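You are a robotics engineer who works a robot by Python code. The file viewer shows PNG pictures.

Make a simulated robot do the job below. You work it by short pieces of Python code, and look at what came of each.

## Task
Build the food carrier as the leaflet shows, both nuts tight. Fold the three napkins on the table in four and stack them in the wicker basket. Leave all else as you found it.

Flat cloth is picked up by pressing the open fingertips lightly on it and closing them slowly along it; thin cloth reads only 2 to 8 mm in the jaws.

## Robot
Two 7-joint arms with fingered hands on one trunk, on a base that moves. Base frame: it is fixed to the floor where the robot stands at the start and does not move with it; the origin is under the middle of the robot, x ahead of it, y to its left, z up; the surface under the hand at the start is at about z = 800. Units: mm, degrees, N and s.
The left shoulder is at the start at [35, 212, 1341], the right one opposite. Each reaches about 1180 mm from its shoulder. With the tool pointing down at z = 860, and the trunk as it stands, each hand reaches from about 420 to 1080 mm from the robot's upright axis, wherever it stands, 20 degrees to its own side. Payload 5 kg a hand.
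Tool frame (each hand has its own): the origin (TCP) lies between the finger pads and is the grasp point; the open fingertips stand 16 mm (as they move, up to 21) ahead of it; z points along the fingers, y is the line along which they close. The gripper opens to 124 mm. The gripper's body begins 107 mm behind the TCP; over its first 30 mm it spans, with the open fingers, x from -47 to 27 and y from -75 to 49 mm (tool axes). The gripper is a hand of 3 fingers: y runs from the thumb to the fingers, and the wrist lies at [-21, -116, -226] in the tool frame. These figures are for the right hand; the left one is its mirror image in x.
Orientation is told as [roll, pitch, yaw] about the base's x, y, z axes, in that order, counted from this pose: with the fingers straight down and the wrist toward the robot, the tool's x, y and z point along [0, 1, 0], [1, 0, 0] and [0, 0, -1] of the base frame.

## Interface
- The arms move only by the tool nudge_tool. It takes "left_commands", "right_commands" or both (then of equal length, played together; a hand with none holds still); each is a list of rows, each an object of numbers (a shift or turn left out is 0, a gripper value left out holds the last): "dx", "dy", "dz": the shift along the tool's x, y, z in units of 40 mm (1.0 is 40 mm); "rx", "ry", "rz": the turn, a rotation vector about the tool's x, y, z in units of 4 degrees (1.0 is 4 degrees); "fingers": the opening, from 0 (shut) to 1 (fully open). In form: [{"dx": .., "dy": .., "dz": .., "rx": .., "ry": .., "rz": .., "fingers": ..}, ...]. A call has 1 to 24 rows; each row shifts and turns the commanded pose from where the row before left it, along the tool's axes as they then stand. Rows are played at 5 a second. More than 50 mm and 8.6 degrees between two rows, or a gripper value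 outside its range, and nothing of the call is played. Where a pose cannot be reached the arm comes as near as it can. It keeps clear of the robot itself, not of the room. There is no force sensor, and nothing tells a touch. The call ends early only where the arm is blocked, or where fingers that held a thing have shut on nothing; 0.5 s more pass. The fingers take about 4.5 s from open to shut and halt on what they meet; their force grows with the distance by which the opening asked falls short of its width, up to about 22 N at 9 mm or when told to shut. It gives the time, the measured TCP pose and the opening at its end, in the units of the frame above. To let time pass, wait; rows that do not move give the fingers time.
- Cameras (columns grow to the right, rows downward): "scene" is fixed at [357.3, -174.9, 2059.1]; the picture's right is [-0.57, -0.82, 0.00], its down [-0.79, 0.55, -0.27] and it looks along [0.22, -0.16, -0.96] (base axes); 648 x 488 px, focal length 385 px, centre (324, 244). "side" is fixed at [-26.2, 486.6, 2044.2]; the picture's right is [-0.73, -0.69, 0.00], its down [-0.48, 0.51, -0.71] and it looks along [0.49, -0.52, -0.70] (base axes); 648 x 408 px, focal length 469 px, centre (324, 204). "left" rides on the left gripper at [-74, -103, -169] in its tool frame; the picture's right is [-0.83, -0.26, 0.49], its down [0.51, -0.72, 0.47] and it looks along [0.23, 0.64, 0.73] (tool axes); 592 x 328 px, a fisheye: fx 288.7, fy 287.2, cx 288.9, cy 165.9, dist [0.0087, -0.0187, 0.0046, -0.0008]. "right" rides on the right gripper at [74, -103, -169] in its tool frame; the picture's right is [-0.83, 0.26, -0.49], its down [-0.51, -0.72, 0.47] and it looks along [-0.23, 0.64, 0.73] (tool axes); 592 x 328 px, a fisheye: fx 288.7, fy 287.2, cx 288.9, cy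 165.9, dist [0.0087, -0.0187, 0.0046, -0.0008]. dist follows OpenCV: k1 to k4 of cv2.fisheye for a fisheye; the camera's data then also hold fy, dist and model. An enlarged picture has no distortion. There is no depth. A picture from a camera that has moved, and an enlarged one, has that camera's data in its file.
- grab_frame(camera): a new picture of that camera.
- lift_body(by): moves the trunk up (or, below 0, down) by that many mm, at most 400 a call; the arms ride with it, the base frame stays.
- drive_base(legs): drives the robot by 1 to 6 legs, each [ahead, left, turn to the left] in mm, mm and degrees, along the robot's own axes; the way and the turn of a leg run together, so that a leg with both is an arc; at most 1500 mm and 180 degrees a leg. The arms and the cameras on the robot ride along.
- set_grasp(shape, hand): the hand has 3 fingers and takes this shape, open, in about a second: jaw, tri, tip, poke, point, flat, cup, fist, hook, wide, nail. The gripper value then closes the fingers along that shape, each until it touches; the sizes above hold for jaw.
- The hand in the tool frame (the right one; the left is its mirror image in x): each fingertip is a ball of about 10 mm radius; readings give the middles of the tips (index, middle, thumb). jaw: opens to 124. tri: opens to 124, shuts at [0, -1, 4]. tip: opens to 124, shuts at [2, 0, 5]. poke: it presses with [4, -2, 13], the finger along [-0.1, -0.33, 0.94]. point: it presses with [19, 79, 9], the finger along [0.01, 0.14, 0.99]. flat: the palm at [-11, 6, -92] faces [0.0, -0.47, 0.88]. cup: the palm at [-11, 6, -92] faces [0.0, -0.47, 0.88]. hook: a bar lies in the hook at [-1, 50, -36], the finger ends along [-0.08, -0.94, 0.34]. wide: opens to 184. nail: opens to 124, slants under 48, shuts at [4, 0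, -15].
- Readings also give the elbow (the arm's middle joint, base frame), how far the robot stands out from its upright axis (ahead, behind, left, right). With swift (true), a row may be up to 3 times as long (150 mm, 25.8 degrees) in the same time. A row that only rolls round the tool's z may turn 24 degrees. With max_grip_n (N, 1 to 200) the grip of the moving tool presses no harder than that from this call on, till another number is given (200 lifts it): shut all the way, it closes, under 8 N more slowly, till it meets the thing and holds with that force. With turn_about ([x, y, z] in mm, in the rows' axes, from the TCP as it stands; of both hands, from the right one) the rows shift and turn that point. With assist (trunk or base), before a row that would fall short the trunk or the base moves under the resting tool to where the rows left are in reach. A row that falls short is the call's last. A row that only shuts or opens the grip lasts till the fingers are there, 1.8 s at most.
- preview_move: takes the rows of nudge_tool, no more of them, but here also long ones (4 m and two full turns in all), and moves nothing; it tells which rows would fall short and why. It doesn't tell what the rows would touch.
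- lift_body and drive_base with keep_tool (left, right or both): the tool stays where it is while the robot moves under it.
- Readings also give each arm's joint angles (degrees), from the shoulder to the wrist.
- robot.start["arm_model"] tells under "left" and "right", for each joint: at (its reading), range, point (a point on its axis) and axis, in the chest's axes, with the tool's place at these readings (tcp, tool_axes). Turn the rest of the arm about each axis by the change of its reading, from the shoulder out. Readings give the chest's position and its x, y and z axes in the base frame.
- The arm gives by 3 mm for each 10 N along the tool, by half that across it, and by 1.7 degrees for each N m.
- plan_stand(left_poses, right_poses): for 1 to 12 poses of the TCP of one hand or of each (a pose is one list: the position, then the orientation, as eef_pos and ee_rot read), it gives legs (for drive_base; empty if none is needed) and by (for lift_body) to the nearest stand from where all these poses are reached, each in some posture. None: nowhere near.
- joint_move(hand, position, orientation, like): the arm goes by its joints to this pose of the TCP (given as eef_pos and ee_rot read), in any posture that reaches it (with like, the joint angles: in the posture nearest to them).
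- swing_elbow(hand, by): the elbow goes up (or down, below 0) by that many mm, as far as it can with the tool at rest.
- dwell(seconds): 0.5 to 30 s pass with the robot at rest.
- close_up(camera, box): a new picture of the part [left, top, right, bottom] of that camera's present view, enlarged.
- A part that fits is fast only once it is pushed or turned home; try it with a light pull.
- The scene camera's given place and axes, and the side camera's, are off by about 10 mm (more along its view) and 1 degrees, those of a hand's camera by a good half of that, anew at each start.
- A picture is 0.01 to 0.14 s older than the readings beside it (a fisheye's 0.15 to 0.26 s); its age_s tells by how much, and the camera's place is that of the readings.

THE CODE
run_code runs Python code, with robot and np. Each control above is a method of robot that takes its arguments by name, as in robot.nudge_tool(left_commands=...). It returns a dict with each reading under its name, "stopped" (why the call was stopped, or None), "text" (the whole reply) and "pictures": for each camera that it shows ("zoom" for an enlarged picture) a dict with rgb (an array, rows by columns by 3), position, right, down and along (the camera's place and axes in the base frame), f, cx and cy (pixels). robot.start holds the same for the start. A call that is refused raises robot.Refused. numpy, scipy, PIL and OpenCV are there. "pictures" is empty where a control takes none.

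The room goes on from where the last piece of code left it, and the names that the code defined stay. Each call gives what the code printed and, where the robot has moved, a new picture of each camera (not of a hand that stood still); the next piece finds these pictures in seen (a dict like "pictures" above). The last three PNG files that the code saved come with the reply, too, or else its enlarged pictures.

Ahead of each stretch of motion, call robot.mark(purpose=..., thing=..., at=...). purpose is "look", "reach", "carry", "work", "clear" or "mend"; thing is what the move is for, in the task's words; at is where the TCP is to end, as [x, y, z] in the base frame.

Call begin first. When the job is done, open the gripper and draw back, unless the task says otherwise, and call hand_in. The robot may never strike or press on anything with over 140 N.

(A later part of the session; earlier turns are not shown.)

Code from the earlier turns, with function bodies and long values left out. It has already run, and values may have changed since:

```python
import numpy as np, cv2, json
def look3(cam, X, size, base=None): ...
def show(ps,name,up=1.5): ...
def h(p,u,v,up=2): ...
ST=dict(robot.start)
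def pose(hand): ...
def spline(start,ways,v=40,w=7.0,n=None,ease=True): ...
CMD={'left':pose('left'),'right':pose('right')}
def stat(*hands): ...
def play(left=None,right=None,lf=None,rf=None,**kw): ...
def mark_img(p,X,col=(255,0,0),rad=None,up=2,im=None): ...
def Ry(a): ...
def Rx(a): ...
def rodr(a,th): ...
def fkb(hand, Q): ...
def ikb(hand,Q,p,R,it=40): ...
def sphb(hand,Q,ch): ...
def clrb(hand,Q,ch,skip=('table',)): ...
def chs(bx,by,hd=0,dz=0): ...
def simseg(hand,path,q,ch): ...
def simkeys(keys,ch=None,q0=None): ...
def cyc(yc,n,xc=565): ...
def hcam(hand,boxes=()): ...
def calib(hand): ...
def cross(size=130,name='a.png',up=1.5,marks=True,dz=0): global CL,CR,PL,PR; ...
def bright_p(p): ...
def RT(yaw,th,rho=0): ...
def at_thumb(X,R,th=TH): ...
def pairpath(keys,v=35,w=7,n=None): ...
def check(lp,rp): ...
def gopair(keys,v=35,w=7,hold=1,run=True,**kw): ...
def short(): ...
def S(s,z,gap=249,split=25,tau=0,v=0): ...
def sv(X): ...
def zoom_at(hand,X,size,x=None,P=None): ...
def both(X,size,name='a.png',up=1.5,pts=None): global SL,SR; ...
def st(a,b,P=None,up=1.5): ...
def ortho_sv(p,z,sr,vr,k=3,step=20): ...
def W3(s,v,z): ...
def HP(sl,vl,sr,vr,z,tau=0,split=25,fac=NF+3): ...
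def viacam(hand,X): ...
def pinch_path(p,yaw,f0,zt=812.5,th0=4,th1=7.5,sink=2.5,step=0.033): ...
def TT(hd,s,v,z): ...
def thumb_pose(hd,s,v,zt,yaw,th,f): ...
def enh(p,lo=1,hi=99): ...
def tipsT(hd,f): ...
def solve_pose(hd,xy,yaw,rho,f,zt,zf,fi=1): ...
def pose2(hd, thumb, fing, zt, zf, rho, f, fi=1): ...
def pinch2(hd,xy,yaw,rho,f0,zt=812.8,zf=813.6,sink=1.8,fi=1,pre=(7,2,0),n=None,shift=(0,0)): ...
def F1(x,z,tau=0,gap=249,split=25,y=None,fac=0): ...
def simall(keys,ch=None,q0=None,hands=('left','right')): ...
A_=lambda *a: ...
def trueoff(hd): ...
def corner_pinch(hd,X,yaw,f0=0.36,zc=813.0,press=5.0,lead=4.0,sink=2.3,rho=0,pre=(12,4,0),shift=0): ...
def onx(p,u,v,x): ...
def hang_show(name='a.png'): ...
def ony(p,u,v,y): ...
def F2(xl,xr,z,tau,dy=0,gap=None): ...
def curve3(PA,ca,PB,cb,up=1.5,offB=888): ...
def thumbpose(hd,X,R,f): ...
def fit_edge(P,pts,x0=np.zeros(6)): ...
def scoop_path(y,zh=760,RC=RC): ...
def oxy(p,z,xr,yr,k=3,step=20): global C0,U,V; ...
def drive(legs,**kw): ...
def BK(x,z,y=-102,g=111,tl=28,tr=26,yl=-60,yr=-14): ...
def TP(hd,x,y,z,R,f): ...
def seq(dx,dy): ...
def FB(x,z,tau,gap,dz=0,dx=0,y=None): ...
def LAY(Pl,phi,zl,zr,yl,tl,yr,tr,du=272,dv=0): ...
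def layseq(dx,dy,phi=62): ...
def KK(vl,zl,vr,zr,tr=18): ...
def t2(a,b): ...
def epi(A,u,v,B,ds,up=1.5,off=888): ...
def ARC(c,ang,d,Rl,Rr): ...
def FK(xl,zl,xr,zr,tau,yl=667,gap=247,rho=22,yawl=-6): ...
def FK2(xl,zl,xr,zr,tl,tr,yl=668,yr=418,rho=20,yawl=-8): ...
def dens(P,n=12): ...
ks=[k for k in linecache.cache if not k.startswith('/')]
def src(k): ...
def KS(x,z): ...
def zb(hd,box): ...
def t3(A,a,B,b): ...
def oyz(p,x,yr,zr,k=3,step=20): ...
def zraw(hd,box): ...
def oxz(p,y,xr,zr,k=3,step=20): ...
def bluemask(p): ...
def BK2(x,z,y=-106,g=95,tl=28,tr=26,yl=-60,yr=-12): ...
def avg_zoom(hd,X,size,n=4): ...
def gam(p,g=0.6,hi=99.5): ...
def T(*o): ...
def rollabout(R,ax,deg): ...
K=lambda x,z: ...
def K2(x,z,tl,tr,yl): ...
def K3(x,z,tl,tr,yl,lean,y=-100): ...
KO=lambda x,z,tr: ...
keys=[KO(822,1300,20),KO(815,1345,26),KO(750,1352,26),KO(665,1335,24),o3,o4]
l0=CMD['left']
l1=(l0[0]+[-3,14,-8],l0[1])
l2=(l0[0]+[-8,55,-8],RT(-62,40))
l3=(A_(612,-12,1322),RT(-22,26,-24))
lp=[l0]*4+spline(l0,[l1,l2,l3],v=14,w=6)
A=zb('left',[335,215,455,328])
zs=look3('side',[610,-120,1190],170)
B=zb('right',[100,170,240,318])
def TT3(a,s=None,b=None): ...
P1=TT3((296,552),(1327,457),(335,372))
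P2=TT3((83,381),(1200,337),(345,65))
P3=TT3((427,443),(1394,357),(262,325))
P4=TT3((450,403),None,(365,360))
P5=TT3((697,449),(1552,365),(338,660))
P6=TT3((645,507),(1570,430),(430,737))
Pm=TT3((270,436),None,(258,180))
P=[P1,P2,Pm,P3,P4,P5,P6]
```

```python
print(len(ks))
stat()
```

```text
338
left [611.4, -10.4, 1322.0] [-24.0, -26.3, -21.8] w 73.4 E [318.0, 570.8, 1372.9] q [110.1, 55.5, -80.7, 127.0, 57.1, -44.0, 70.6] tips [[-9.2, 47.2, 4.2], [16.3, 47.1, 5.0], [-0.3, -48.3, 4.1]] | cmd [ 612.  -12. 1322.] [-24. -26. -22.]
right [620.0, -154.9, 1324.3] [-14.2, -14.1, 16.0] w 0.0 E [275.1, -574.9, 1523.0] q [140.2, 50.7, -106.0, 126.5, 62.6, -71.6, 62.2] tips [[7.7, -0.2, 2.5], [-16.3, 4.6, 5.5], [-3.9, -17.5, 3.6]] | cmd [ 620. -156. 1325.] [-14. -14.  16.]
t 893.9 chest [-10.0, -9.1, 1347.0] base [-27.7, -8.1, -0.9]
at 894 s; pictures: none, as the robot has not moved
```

```python
import re
want=['RT','pair','BK2','gopair','spline','pairpath','play','check','simall','look3','zoom_at','zb','oxy','oyz','oxz','T','h','t3','show','trueoff','calib','drive','rollabout','F1','FK2','K3','corner_pinch','TP','thumbpose','tipsW','tipsT']
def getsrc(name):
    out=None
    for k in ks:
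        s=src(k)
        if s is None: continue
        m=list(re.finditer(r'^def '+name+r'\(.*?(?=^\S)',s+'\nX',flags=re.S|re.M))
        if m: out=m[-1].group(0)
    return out
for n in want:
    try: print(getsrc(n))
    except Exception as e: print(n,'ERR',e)
```

```text
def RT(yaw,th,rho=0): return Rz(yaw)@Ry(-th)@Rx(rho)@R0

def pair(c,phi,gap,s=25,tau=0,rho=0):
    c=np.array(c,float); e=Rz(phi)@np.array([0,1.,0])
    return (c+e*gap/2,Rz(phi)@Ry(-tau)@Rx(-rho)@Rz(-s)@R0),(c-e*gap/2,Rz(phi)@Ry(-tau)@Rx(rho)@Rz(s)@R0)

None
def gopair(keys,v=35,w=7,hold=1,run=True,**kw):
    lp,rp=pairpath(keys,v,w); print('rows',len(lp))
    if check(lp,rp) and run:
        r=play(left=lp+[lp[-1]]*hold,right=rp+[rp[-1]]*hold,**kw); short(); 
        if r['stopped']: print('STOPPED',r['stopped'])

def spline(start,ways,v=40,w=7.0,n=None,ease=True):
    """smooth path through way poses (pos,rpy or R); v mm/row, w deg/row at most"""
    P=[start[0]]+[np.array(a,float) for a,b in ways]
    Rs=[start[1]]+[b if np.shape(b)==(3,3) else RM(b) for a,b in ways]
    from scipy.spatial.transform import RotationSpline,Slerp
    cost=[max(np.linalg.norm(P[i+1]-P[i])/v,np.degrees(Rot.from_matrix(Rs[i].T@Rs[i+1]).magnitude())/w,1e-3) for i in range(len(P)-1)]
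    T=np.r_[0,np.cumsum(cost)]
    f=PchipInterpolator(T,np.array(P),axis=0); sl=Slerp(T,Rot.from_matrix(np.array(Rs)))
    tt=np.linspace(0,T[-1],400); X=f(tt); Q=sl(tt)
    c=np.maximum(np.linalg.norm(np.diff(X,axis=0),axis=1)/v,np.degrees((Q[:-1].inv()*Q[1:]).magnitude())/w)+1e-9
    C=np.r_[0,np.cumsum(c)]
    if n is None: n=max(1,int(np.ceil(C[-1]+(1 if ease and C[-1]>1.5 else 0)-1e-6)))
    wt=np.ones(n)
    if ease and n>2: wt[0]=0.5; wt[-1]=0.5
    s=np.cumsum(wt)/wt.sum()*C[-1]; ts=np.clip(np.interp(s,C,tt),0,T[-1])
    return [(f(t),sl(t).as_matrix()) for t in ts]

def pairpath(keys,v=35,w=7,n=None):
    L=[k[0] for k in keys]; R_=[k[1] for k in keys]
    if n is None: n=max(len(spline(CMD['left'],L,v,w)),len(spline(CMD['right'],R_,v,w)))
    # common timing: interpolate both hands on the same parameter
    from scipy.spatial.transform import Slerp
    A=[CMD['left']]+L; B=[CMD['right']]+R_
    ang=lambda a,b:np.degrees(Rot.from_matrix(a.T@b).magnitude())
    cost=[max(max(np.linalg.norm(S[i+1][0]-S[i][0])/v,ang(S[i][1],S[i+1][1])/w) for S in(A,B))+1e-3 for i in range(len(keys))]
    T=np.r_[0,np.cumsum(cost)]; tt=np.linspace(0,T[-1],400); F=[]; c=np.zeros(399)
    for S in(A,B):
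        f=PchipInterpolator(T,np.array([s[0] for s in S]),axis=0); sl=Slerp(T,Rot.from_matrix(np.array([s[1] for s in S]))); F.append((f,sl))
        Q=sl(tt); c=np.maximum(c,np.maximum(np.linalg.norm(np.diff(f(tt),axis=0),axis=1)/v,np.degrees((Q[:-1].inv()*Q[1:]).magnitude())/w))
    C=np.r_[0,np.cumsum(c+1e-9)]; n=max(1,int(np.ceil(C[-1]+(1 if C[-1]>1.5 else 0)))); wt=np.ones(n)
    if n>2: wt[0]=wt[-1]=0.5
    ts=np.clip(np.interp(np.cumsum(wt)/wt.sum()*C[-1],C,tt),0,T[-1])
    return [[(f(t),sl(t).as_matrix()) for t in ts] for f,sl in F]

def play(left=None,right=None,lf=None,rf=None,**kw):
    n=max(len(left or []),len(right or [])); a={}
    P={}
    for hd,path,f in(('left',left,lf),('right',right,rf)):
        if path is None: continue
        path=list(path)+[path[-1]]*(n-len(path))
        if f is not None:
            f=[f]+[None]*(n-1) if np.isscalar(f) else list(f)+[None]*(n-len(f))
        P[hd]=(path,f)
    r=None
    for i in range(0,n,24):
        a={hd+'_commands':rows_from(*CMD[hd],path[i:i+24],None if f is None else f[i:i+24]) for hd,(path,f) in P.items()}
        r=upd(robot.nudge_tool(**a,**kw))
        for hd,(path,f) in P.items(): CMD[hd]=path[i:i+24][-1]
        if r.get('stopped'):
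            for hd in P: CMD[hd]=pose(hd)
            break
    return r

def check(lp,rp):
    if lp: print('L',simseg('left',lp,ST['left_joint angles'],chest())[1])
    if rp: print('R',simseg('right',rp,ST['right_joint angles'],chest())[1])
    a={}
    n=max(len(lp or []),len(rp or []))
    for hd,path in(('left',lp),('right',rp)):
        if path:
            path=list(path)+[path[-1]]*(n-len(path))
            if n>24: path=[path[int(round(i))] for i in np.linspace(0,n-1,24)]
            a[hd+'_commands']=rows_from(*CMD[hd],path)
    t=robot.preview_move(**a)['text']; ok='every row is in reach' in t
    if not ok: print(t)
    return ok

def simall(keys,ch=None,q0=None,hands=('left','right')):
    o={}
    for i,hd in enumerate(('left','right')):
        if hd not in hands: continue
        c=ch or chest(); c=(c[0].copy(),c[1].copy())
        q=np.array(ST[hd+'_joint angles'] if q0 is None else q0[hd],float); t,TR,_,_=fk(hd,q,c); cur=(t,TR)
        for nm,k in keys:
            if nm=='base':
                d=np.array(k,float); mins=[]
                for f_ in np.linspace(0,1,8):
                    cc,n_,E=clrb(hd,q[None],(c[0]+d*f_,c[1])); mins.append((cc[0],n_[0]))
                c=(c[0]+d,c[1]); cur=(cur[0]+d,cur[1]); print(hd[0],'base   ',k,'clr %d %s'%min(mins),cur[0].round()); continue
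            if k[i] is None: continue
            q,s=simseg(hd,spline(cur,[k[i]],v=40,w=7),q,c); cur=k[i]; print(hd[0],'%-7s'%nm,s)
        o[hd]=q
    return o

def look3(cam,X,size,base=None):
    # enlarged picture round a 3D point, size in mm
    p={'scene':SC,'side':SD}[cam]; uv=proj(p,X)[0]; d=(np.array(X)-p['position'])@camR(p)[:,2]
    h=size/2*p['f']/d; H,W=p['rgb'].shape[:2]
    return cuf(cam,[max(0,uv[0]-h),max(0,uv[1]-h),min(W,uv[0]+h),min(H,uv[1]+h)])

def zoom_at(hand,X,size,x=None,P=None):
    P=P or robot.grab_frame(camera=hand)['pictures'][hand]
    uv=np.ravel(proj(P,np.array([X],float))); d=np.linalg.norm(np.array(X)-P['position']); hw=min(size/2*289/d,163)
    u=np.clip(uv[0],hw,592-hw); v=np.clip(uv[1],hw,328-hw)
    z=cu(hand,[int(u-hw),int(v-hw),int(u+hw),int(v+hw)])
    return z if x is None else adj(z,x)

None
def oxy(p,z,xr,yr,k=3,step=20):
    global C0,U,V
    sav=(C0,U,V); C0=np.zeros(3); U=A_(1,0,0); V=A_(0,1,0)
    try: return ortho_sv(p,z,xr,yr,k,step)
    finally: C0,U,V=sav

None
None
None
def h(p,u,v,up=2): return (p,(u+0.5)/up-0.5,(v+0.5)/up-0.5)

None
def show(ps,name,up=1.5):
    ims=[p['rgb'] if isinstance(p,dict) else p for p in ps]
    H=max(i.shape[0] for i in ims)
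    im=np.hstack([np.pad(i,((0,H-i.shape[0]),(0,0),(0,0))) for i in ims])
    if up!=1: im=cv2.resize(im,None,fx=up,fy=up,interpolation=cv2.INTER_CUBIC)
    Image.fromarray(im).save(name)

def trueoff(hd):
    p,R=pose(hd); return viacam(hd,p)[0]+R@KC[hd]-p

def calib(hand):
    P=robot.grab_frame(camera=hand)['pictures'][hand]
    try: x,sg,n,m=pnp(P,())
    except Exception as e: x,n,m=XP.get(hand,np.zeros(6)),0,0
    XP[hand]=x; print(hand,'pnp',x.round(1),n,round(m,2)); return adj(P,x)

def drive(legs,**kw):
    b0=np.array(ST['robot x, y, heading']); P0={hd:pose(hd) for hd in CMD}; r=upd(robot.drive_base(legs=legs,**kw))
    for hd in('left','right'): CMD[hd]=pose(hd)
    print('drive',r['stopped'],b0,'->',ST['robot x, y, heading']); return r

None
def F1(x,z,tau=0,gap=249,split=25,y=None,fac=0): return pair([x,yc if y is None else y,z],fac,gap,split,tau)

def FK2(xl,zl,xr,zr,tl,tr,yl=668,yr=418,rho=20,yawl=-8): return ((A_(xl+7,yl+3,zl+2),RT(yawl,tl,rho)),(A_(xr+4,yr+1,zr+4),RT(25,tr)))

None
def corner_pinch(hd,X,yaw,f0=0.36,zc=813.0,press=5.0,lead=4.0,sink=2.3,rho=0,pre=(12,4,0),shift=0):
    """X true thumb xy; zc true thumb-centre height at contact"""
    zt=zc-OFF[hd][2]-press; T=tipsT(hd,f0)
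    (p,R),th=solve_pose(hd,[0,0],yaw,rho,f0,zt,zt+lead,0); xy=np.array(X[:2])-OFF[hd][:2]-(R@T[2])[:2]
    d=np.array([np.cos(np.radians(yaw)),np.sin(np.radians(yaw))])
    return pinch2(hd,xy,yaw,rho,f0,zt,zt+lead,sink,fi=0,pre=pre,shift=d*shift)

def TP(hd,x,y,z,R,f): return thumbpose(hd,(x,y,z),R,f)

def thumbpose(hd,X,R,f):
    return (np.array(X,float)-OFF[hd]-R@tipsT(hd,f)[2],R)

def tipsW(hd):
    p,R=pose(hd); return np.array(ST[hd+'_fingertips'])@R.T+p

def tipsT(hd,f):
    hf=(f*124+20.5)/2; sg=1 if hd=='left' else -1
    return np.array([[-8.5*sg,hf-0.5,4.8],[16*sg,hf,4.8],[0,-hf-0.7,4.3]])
at 894 s; pictures: none, as the robot has not moved
```

```python
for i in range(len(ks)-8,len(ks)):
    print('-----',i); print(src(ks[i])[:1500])
PL=robot.grab_frame(camera='left')['pictures']['left']; PR=robot.grab_frame(camera='right')['pictures']['right']
show([PL,PR],'a.png',1.6)
z1=look3('side',(590,-110,1230),380); z2=look3('scene',(590,-110,1230),380)
show([z1,z2],'b.png',1.0)
```

```text
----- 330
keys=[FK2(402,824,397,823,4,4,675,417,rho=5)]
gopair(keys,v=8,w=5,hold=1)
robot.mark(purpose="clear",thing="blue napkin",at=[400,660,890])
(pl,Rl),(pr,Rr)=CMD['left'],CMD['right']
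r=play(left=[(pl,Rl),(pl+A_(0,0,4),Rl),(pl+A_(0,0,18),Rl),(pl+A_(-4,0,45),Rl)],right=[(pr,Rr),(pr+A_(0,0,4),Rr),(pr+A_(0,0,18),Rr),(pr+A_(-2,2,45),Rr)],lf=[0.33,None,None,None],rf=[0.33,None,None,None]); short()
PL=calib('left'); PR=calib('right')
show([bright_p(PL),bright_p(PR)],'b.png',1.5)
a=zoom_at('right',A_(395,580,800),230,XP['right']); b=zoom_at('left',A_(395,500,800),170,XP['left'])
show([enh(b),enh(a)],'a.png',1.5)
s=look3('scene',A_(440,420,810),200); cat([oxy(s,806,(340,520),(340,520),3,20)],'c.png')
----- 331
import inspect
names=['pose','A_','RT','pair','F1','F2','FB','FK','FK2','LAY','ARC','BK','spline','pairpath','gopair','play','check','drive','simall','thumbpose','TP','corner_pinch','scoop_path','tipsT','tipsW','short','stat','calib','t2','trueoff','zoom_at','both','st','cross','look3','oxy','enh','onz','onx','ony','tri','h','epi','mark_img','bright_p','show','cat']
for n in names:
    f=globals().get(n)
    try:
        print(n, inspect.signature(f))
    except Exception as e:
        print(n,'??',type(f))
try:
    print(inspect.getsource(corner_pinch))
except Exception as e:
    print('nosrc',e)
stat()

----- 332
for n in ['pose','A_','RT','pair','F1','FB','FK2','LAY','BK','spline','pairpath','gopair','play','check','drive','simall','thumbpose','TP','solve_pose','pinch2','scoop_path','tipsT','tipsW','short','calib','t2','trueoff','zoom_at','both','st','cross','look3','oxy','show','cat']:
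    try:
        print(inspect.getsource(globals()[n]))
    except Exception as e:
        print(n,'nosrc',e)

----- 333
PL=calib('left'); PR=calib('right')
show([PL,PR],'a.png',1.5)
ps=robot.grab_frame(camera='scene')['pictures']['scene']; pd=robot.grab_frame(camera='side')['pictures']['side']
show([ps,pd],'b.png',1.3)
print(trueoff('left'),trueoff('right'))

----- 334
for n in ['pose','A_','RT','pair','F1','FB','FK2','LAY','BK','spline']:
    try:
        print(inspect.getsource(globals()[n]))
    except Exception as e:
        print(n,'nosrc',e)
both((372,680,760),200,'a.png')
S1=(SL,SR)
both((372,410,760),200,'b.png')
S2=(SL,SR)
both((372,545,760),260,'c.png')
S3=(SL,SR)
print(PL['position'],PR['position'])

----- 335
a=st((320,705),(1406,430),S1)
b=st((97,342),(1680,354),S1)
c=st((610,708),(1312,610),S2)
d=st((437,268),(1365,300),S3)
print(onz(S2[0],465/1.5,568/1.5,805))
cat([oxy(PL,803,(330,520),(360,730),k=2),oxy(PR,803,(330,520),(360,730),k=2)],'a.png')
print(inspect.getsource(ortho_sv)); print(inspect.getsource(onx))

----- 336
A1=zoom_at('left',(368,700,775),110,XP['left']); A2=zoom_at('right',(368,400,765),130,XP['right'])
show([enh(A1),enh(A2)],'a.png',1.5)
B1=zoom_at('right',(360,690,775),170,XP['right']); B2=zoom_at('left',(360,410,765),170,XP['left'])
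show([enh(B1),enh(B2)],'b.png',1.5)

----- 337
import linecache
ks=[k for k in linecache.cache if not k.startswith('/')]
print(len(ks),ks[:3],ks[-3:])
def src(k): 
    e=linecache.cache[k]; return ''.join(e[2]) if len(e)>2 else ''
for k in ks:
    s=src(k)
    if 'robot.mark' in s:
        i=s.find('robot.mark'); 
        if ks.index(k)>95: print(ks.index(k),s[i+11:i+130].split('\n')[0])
at 894 s; pictures: a.png, b.png
```

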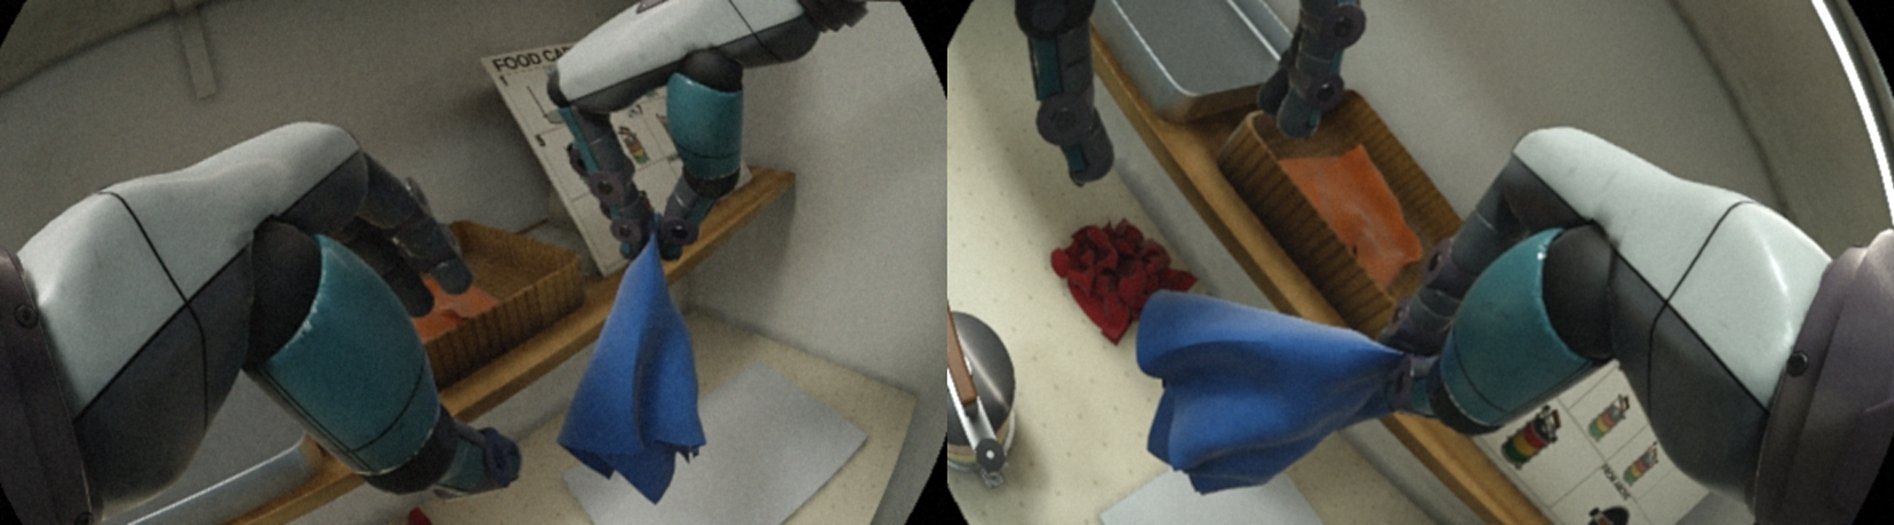

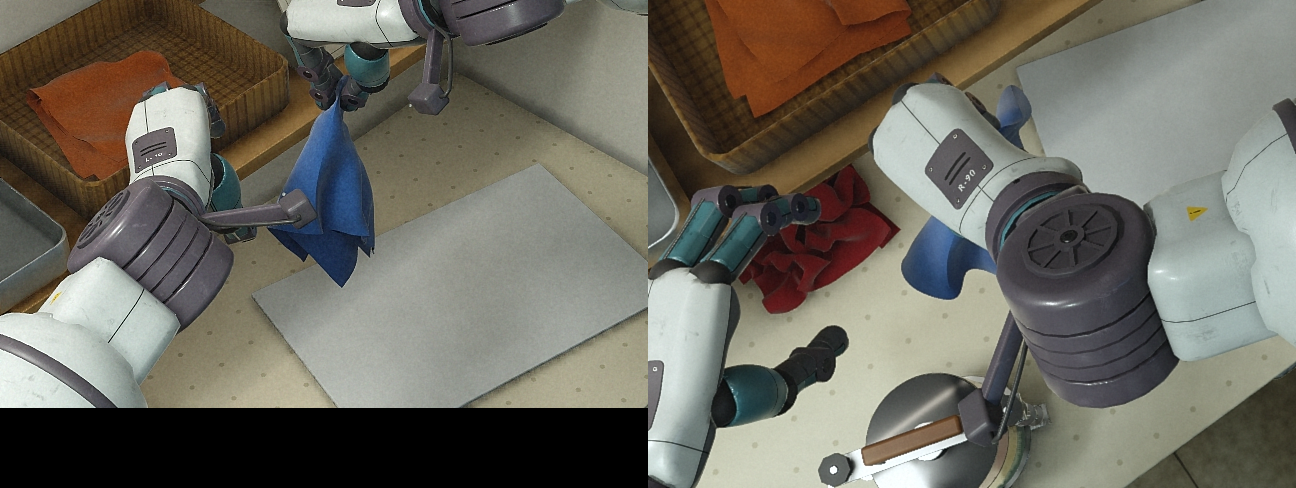

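```python
Ap=A_(614,-156,1315); d_=A_(-36,93,-75); d_/=np.linalg.norm(d_); e1=np.cross(d_,[0,0,1.]); e1/=np.linalg.norm(e1); n_=np.cross(e1,d_)
print(d_,e1,n_)
def ridgepose(tilt,obl,back,s=103,dep=12,lat=0,off=A_(-5,-2,-4)):
    c=e1*np.cos(np.radians(tilt))+n_*np.sin(np.radians(tilt)); nn=n_*np.cos(np.radians(tilt))-e1*np.sin(np.radians(tilt))
    R=np.column_stack([np.cross(c,-nn),c,-nn])
    R=rollabout(R,nn,-obl); R=rollabout(R,R[:,1],-back)
    X=Ap+s*d_-dep*n_+lat*e1
    return (X-4.5*R[:,2]-off,R)
camR_=pose('right')[0]+pose('right')[1]@[74,-103,-169]
print(robot.start['arm_model']['left'] if False else '')
for obl in(0,12,24):
    for back in(0,18,30):
        g=ridgepose(8,obl,back)
        cl=g[0]+g[1]@[-74,-103,-169]
        print('obl',obl,'back',back,g[0].round(),'z',g[1][:,2].round(2),'camdist %.0f'%np.linalg.norm(cl-camR_))
        pre=(g[0]-35*g[1][:,2],g[1]); print('  ',check(spline(CMD['left'],[pre,g],v=20,w=6),None))
```

```text
[-0.29  0.75 -0.6 ] [ 0.93  0.36 -0.  ] [-0.22  0.56  0.8 ]

obl 0 back 0 [ 590.  -82. 1251.] z [ 0.34 -0.5  -0.79] camdist 26
L err   0 clr  157 upshelf @0/12 mg   9 j4 q [106, 35, -81, 131, 41, -92, 131] E [432, 437, 1352]
   True
obl 0 back 18 [ 590.  -81. 1250.] z [ 0.42 -0.71 -0.57] camdist 62
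L err   0 clr  159 upshelf @0/12 mg   4 j4 q [93, 40, -76, 136, 23, -82, 137] E [400, 477, 1268]
   True
obl 0 back 30 [ 590.  -80. 1249.] z [ 0.44 -0.81 -0.38] camdist 101
L err   0 clr  160 upshelf @0/13 mg   2 j4 q [82, 42, -72, 138, 9, -74, 141] E [370, 491, 1202]
   True
obl 12 back 0 [ 590.  -82. 1251.] z [ 0.34 -0.5  -0.79] camdist 41
L err   0 clr  157 upshelf @0/10 mg   8 j4 q [105, 38, -82, 133, 35, -85, 121] E [419, 458, 1342]
   True
obl 12 back 18 [ 590.  -81. 1250.] z [ 0.36 -0.73 -0.58] camdist 83
L err   0 clr  160 upshelf @0/10 mg   5 j4 q [91, 44, -76, 136, 20, -70, 127] E [378, 503, 1261]
   True
obl 12 back 30 [ 590.  -80. 1249.] z [ 0.35 -0.85 -0.4 ] camdist 121
L err   0 clr  152 basket  @10/11 mg   5 j4 q [80, 46, -70, 136, 9, -60, 132] E [345, 518, 1199]
   True
obl 24 back 0 [ 590.  -82. 1251.] z [ 0.34 -0.5  -0.79] camdist 63
L err   0 clr  160 upshelf @0/8 mg   8 j4 q [103, 41, -82, 134, 31, -76, 110] E [404, 480, 1332]
   True
obl 24 back 18 [ 591.  -81. 1250.] z [ 0.3  -0.75 -0.6 ] camdist 104
L err   0 clr  155 basket  @7/8 mg   7 j4 q [90, 47, -75, 135, 20, -58, 116] E [359, 524, 1257]
   True
obl 24 back 30 [ 591.  -80. 1249.] z [ 0.25 -0.87 -0.43] camdist 141
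L err   0 clr  141 basket  @9/10 mg   8 j4 q [78, 49, -68, 133, 13, -45, 121] E [327, 536, 1201]
   True
at 894 s; pictures: scene, side
```

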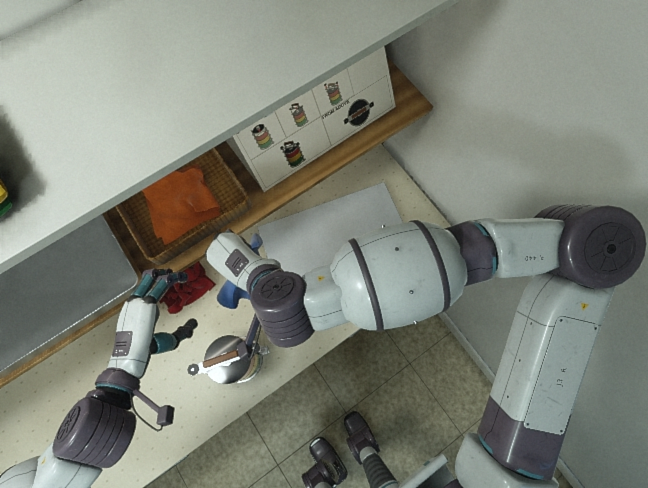

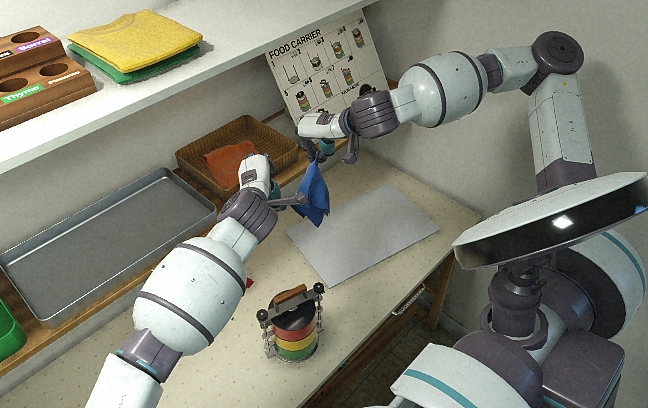

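```python
def handpts(hd,P):
    sg=1 if hd=='right' else -1
    caps=[((74,-103,-169),(77,-112,-180),22,'cam'),((74,-103,-175),(-10,-55,-175),11,'brk'),((-5,15,-78),(-12,-35,-150),38,'body'),((-15,-65,-180),(-21,-116,-226),55,'wrist'),((-4,20,-10),(-5,55,-70),24,'fing'),((0,-20,-5),(0,-55,-70),16,'thumb')]
    X=[];r=[];nm=[]
    for a,b,rr,n in caps:
        for t in np.linspace(0,1,7):
            v=(np.array(a)*(1-t)+np.array(b)*t)*[sg,1,1]; X.append(P[0]+P[1]@v); r.append(rr); nm.append(n)
    return np.array(X),np.array(r),nm
def hh(L,R):
    a,ra,na=handpts('left',L); b,rb,nb=handpts('right',R)
    D=np.linalg.norm(a[:,None]-b[None],axis=2)-ra[:,None]-rb[None]; i,j=np.unravel_index(D.argmin(),D.shape)
    return round(D[i,j]),na[i],nb[j]
def hhp(lp,rp):
    n=max(len(lp),len(rp)); lp=list(lp)+[lp[-1]]*(n-len(lp)); rp=list(rp)+[rp[-1]]*(n-len(rp))
    return min(hh(a,b) for a,b in zip(lp,rp))
print('now',hh(pose('left'),pose('right')),'old lay',hh(*BK2(900,1240)))
for obl,back in((12,22),(12,28),(6,28),(18,22)):
    g=ridgepose(8,obl,back); pre=(g[0]-35*g[1][:,2],g[1]); lp=spline(CMD['left'],[pre,g],v=20,w=6)
    print(obl,back,hhp(lp,[CMD['right']]),hh(g,CMD['right']))
def BK3(x,z,y=-104,g=100,tl=26,tr=26,yl=-22,yr=-8,rl=-24,rr=4,dz=4): return ((A_(x,y+g/2,z),RT(yl,tl,rl)),(A_(x,y-g/2,z-dz),RT(yr,tr,rr)))
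print(hh(*BK3(900,1240)))
g=ridgepose(8,12,26)
simall([('g',(g,None)),('lev',BK3(620,1325,tl=14,tr=16,yr=-2))]+[('k%d'%x,BK3(x,z)) for x,z in((650,1305),(680,1280),(760,1274),(840,1247),(912,1240))])
```

```text
now (87, 'fing', 'body') old lay (29, 'fing', 'body')
12 22 (54, 'cam', 'cam') (54, 'cam', 'cam')
12 28 (73, 'cam', 'cam') (73, 'cam', 'cam')
6 28 (63, 'cam', 'cam') (63, 'cam', 'cam')
18 22 (64, 'cam', 'cam') (64, 'cam', 'cam')
(34, 'cam', 'cam')
l g       err   0 clr  156 basket  @6/8 mg   7 j4 q [83, 45, -71, 136, 13, -64, 129] E [356, 513, 1215]
l lev     err   0 clr  130 upshelf @7/8 mg   8 j4 q [114, 47, -81, 119, 72, -53, 67] E [368, 519, 1403]
l k650    err   0 clr  138 upshelf @0/3 mg  22 j4 q [108, 48, -81, 121, 53, -44, 72] E [362, 531, 1364]
l k680    err   0 clr  123 basket  @0/1 mg  26 j4 q [106, 47, -83, 117, 52, -41, 70] E [369, 523, 1351]
l k760    err   0 clr   91 basket  @3/4 mg  28 j4 q [107, 43, -85, 105, 59, -35, 60] E [393, 495, 1356]
l k840    err   0 clr   58 basket  @3/4 mg  41 j4 q [106, 38, -88, 91, 68, -28, 49] E [419, 458, 1352]
l k912    err   0 clr   32 wallB   @2/3 mg  54 j2 q [106, 31, -89, 76, 84, -25, 31] E [444, 413, 1351]
r lev     err   0 clr  129 wallR   @4/5 mg  16 j4 q [137, 54, -104, 128, 61, -72, 83] E [268, -591, 1500]
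r k650    err   0 clr  132 wallR   @0/3 mg  14 j4 q [134, 51, -107, 130, 44, -77, 95] E [292, -577, 1490]
r k680    err   0 clr  146 basket  @0/1 mg  17 j4 q [131, 50, -108, 126, 40, -74, 95] E [306, -569, 1478]
r k760    err   0 clr  103 leaf1   @3/4 mg  19 j4 q [128, 45, -108, 115, 40, -68, 92] E [335, -544, 1473]
r k840    err   0 clr   68 basket  @3/4 mg  31 j4 q [124, 40, -109, 102, 39, -61, 90] E [370, -512, 1457]
r k912    err   0 clr   61 basket  @2/3 mg  37 j3 q [122, 35, -109, 89, 40, -54, 86] E [399, -475, 1448]
at 894 s; pictures: none, as the robot has not moved
```

```python
g=ridgepose(8,12,26); pre=(g[0]-32*g[1][:,2],g[1])
robot.mark(purpose='reach',thing='blue napkin: hem end of the fold',at=list(g[0].round()))
lp=spline(CMD['left'],[pre],v=20,w=6)
r=play(left=lp+[pre],lf=0.65); short(); print(r['stopped'])
A=zb('left',[190,150,430,328]); B=zb('right',[40,120,300,328]); S1=(A,B)
Tt=np.array([g[0]+A_(-5,-2,-4)+g[1]@t for t in tipsT('left',0.65)]); Tc=np.array([pose('left')[0]+A_(-5,-2,-4)+pose('left')[1]@t for t in np.array(ST['left_fingertips'])])
ims=[]
for p in(A,B):
    q=dict(p); q['rgb']=gam(p,0.7); im=mark_img(q,Tt,(255,0,0),10,1.5); im=mark_img(q,Tc,(0,255,0),10,1.5,im); im=mark_img(q,[P2,Pm,P3,P4],(255,255,0),None,1.5,im); ims.append(im)
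show(ims,'a.png',1)
zs=look3('side',[590,-90,1240],220); zc_=look3('scene',[590,-90,1250],220); show([bright_p(zc_),bright_p(zs)],'b.png',1.3)
```

```text
l [578.7, -53.2, 1265.1] [-61.7, -13.6, 16.2] w 80.2 E [ 335.  540. 1232.] tips [[-8.7, 49.0, 5.8], [15.8, 50.1, 4.7], [-0.4, -50.5, 4.0]] | cmd [ 579.   -54.3 1264.4]
r [619.8, -155.1, 1324.6] [-14.2, -14.1, 16.0] w 0.0 E [ 275. -575. 1523.] tips [[7.7, -0.2, 2.5], [-16.3, 4.6, 5.5], [-3.9, -17.5, 3.6]] | cmd [ 620. -156. 1325.]
t 896.1
None
at 896 s; pictures: scene, left, side, a.png, b.png
```

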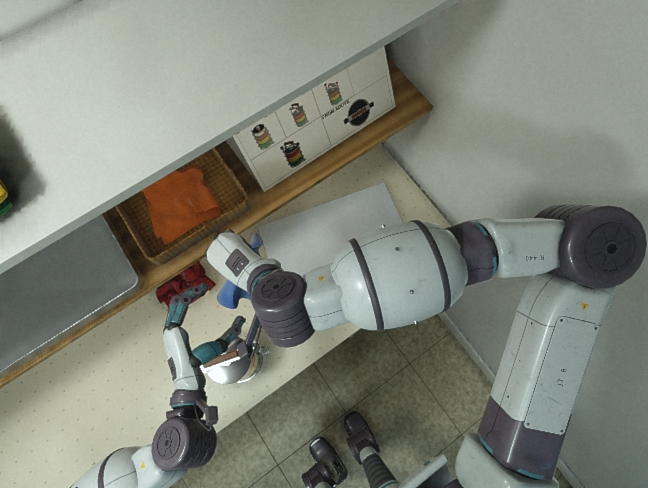

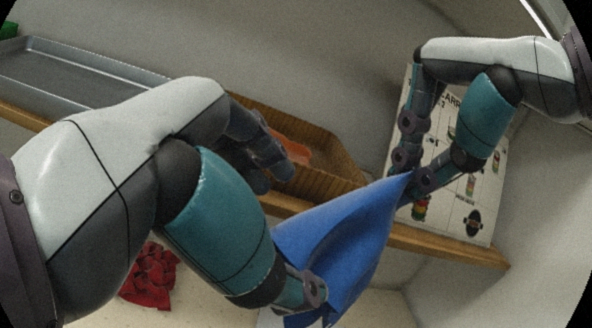

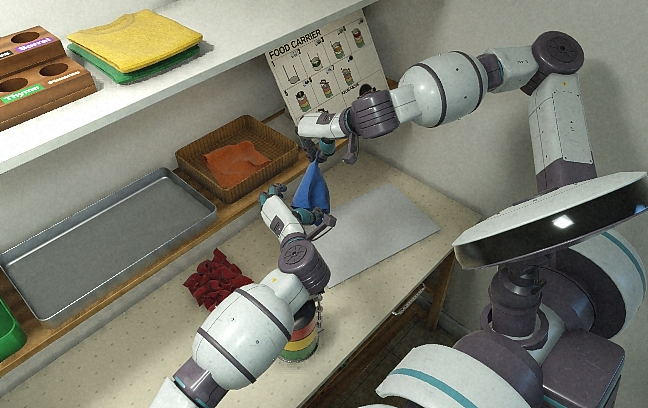

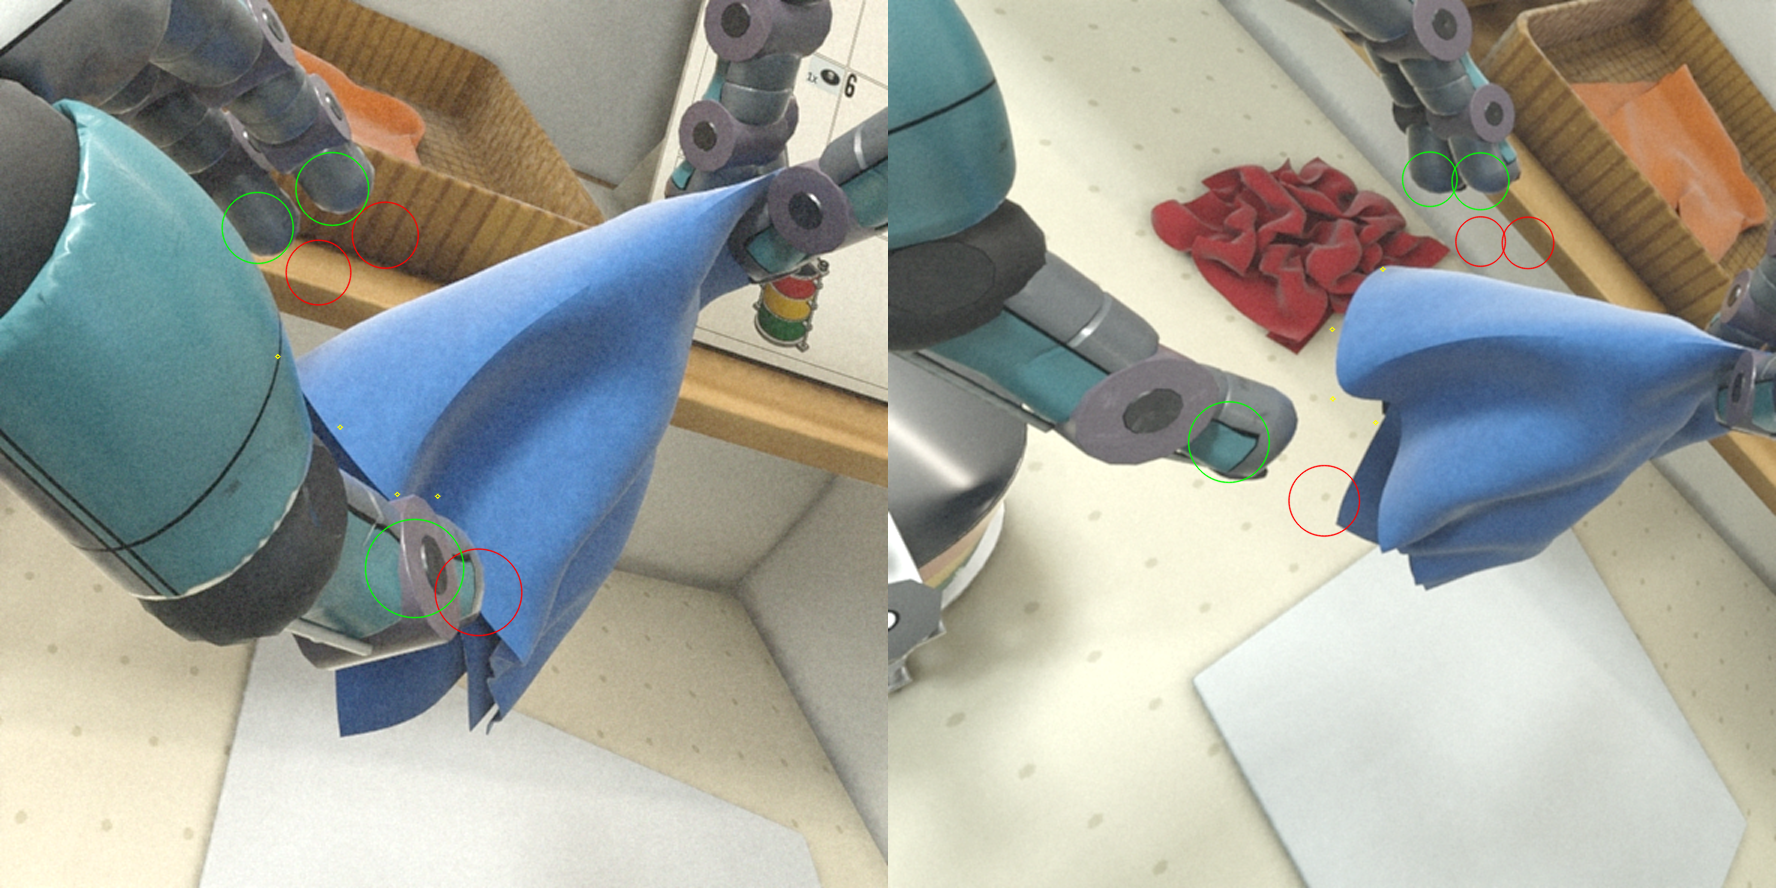

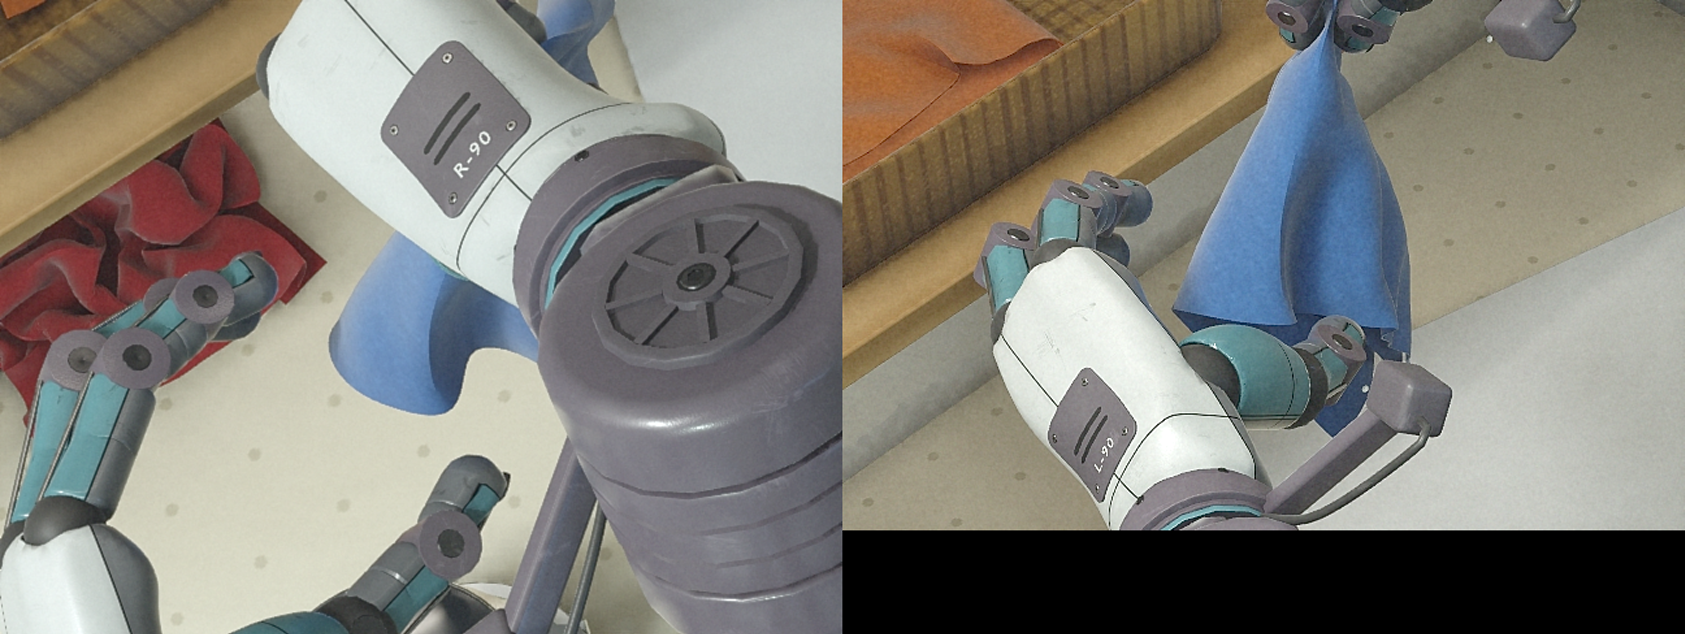

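```python
g=ridgepose(8,12,26,s=99,dep=12)
lp=spline(CMD['left'],[g],v=14,w=6)
r=play(left=lp+[g]*3,lf=[0.6]+[None]*(len(lp)-1)+[0.0,0.0,0.0]); short(); print(r['stopped'])
A=zb('left',[190,150,430,328]); B=zb('right',[40,120,300,328]); S1=(A,B)
show([gam(A,0.7),gam(B,0.7)],'a.png',1.5)
zs=look3('side',[590,-90,1240],220); zc_=look3('scene',[590,-90,1250],220); show([bright_p(zc_),bright_p(zs)],'b.png',1.3)
print(np.linalg.norm(pose('left')[0]-pose('right')[0]))
```

```text
l [590.9, -82.0, 1252.5] [-61.6, -13.6, 16.1] w 0.0 E [ 358.  512. 1220.] tips [[-4.5, 4.1, 4.9], [17.4, 4.8, 5.4], [1.1, -17.1, 5.0]] | cmd [ 591.5  -83.3 1252. ]
r [619.8, -155.1, 1324.2] [-14.2, -14.1, 16.0] w 0.0 E [ 275. -575. 1523.] tips [[7.7, -0.2, 2.5], [-16.3, 4.6, 5.5], [-3.9, -17.5, 3.6]] | cmd [ 620. -156. 1325.]
t 901.2
None
106.3941257776951
at 901 s; pictures: scene, left, side, a.png, b.png
```

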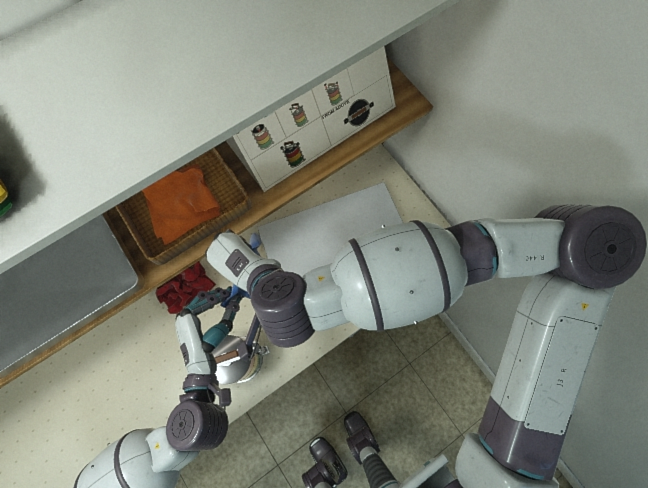

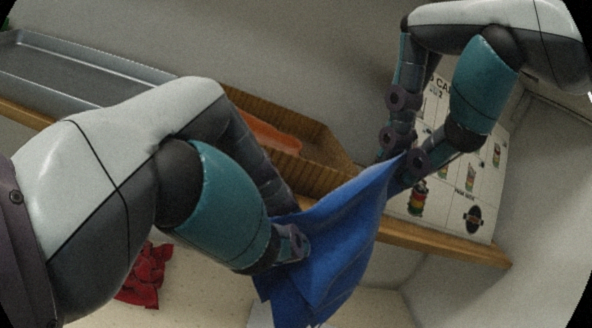

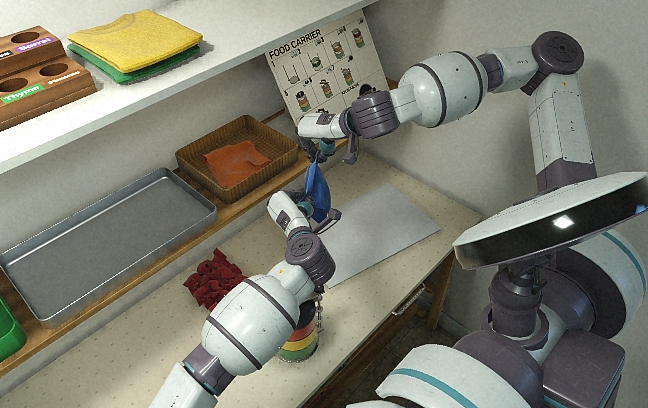

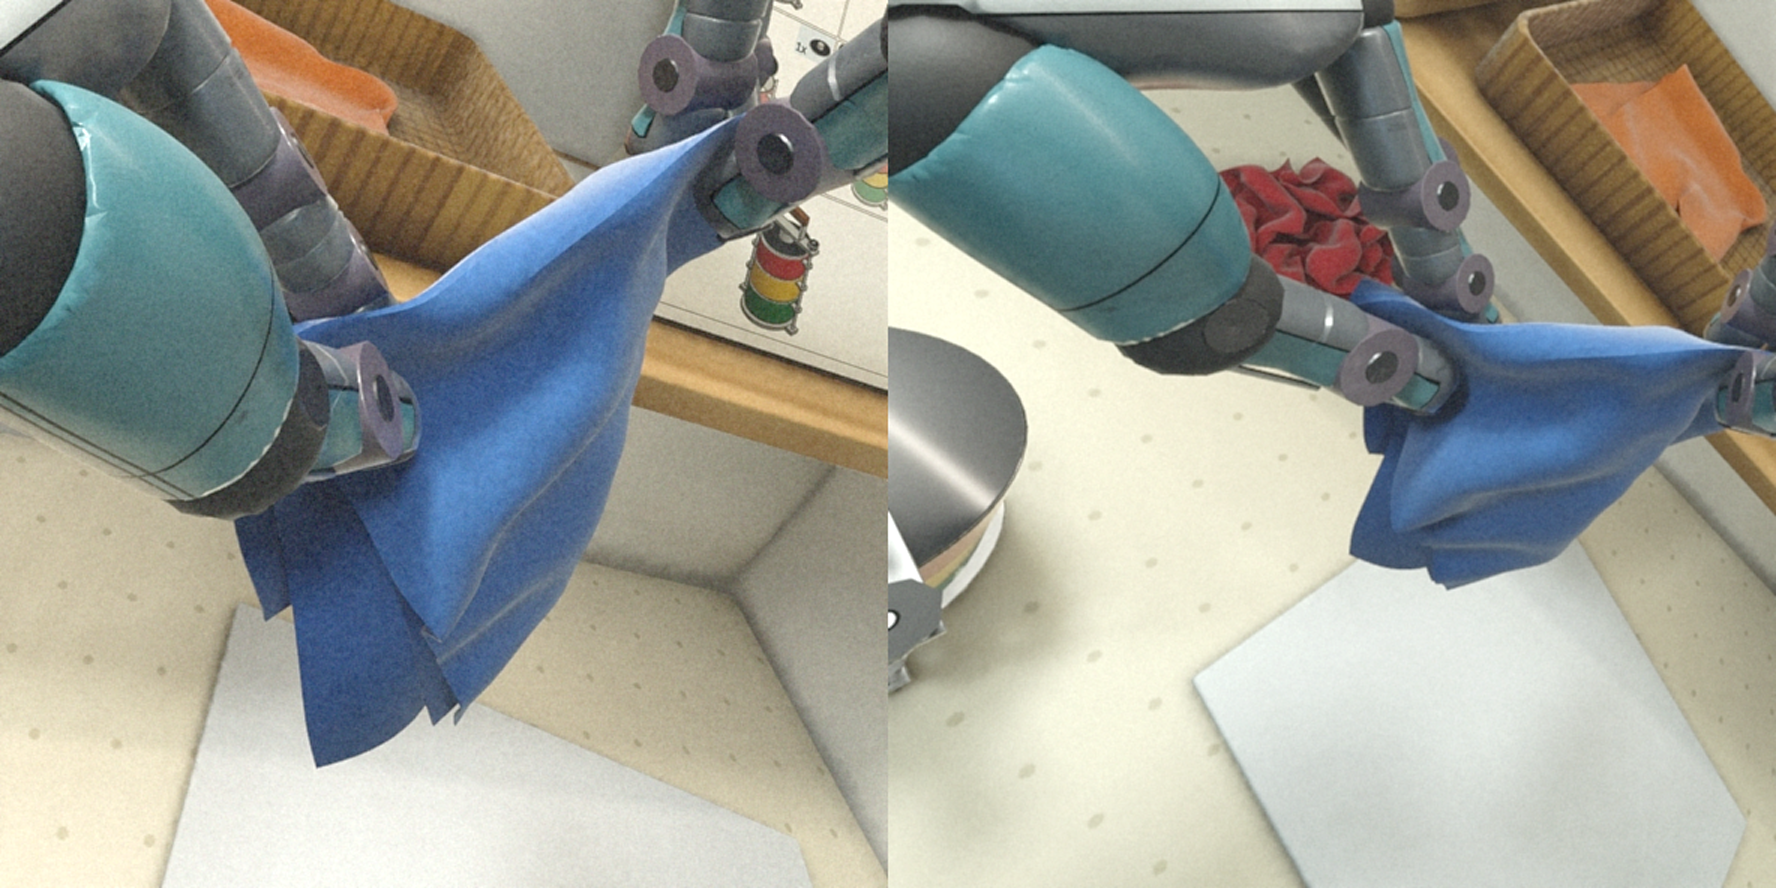

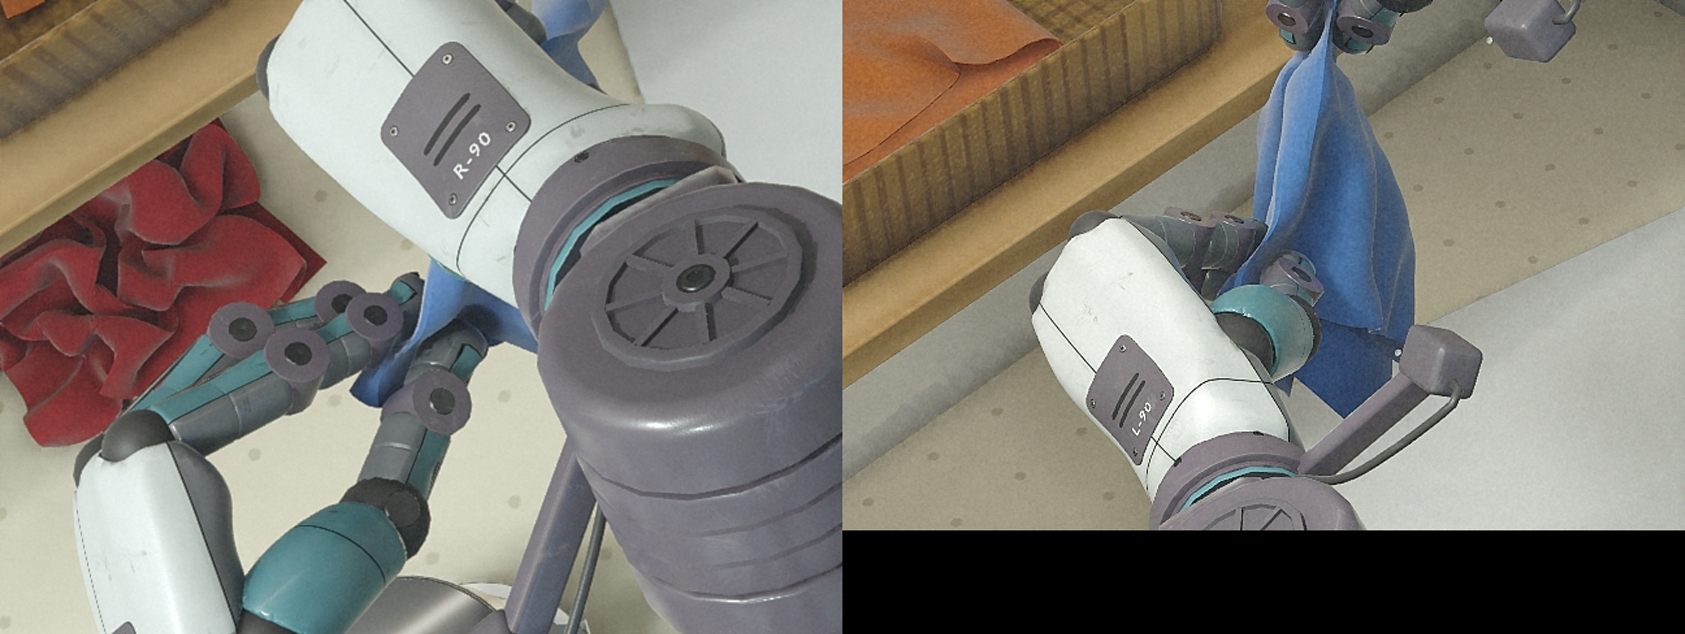

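```python
def pinchpt(P): return P[0]+P[1]@A_(0,-7,4.5)
def gdist(L,R): return np.linalg.norm(pinchpt(L)-pinchpt(R))
D0=gdist(CMD['left'],CMD['right']); print(D0)
def fixgap(k,D):
    L,R=k; v=pinchpt(L)-pinchpt(R); return ((L[0]+v/np.linalg.norm(v)*(D-np.linalg.norm(v)),L[1]),R)
def gopair2(keys,D,v=20,w=5,hold=1,run=True,**kw):
    lp,rp=pairpath(keys,v,w)
    if D is not None:
        Ds=np.linspace(gdist(CMD['left'],CMD['right']),D,len(lp)+1)[1:]
        lp=[fixgap((a,b),d)[0] for a,b,d in zip(lp,rp,Ds)]
    print('rows',len(lp),'hands',hhp(lp,rp))
    if check(lp,rp) and run:
        r=play(left=lp+[lp[-1]]*hold,right=rp+[rp[-1]]*hold,**kw); short()
        if r['stopped']: print('STOPPED',r['stopped'])
lev=fixgap(BK3(640,1318,g=104,tl=18,tr=20,yl=-18,yr=-5,rl=-26,rr=4,dz=2),D0)
print(lev[0][0],lev[1][0])
robot.mark(purpose='carry',thing='blue napkin',at=[912,-156,1238])
gopair2([lev],D0,v=14,w=5,hold=3)
A=zb('left',[190,170,480,328]); B=zb('right',[40,120,300,328]); S1=(A,B)
show([gam(A,0.7),gam(B,0.7)],'a.png',1.5)
zs=look3('side',[640,-104,1240],280); show([bright_p(zs)],'b.png',1.5)
```

```text
103.36023789607032
[ 640.    -51.72 1318.01] [ 640. -156. 1316.]
rows 10 hands (39, 'cam', 'cam')
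L err   0 clr  142 upshelf @9/10 mg   8 j4 q [113, 47, -82, 120, 63, -50, 73] E [365, 523, 1392]
R err   0 clr  135 wallR   @9/10 mg  16 j4 q [136, 52, -104, 128, 54, -74, 87] E [278, -584, 1496]
l [639.1, -51.0, 1317.9] [-26.1, -17.9, -17.9] w 0.0 E [ 366.  524. 1386.] tips [[-4.5, 4.1, 4.9], [16.7, 3.4, 6.1], [1.0, -16.0, 5.0]] | cmd [ 640.   -51.7 1318. ]
r [639.4, -155.1, 1315.8] [4.0, -20.0, -5.1] w 0.0 E [ 280. -584. 1493.] tips [[7.7, -0.2, 2.5], [-16.3, 4.6, 5.5], [-3.9, -17.5, 3.6]] | cmd [ 640. -156. 1316.]
t 904.0
at 908 s; pictures: scene, right, left, side, a.png, b.png
```

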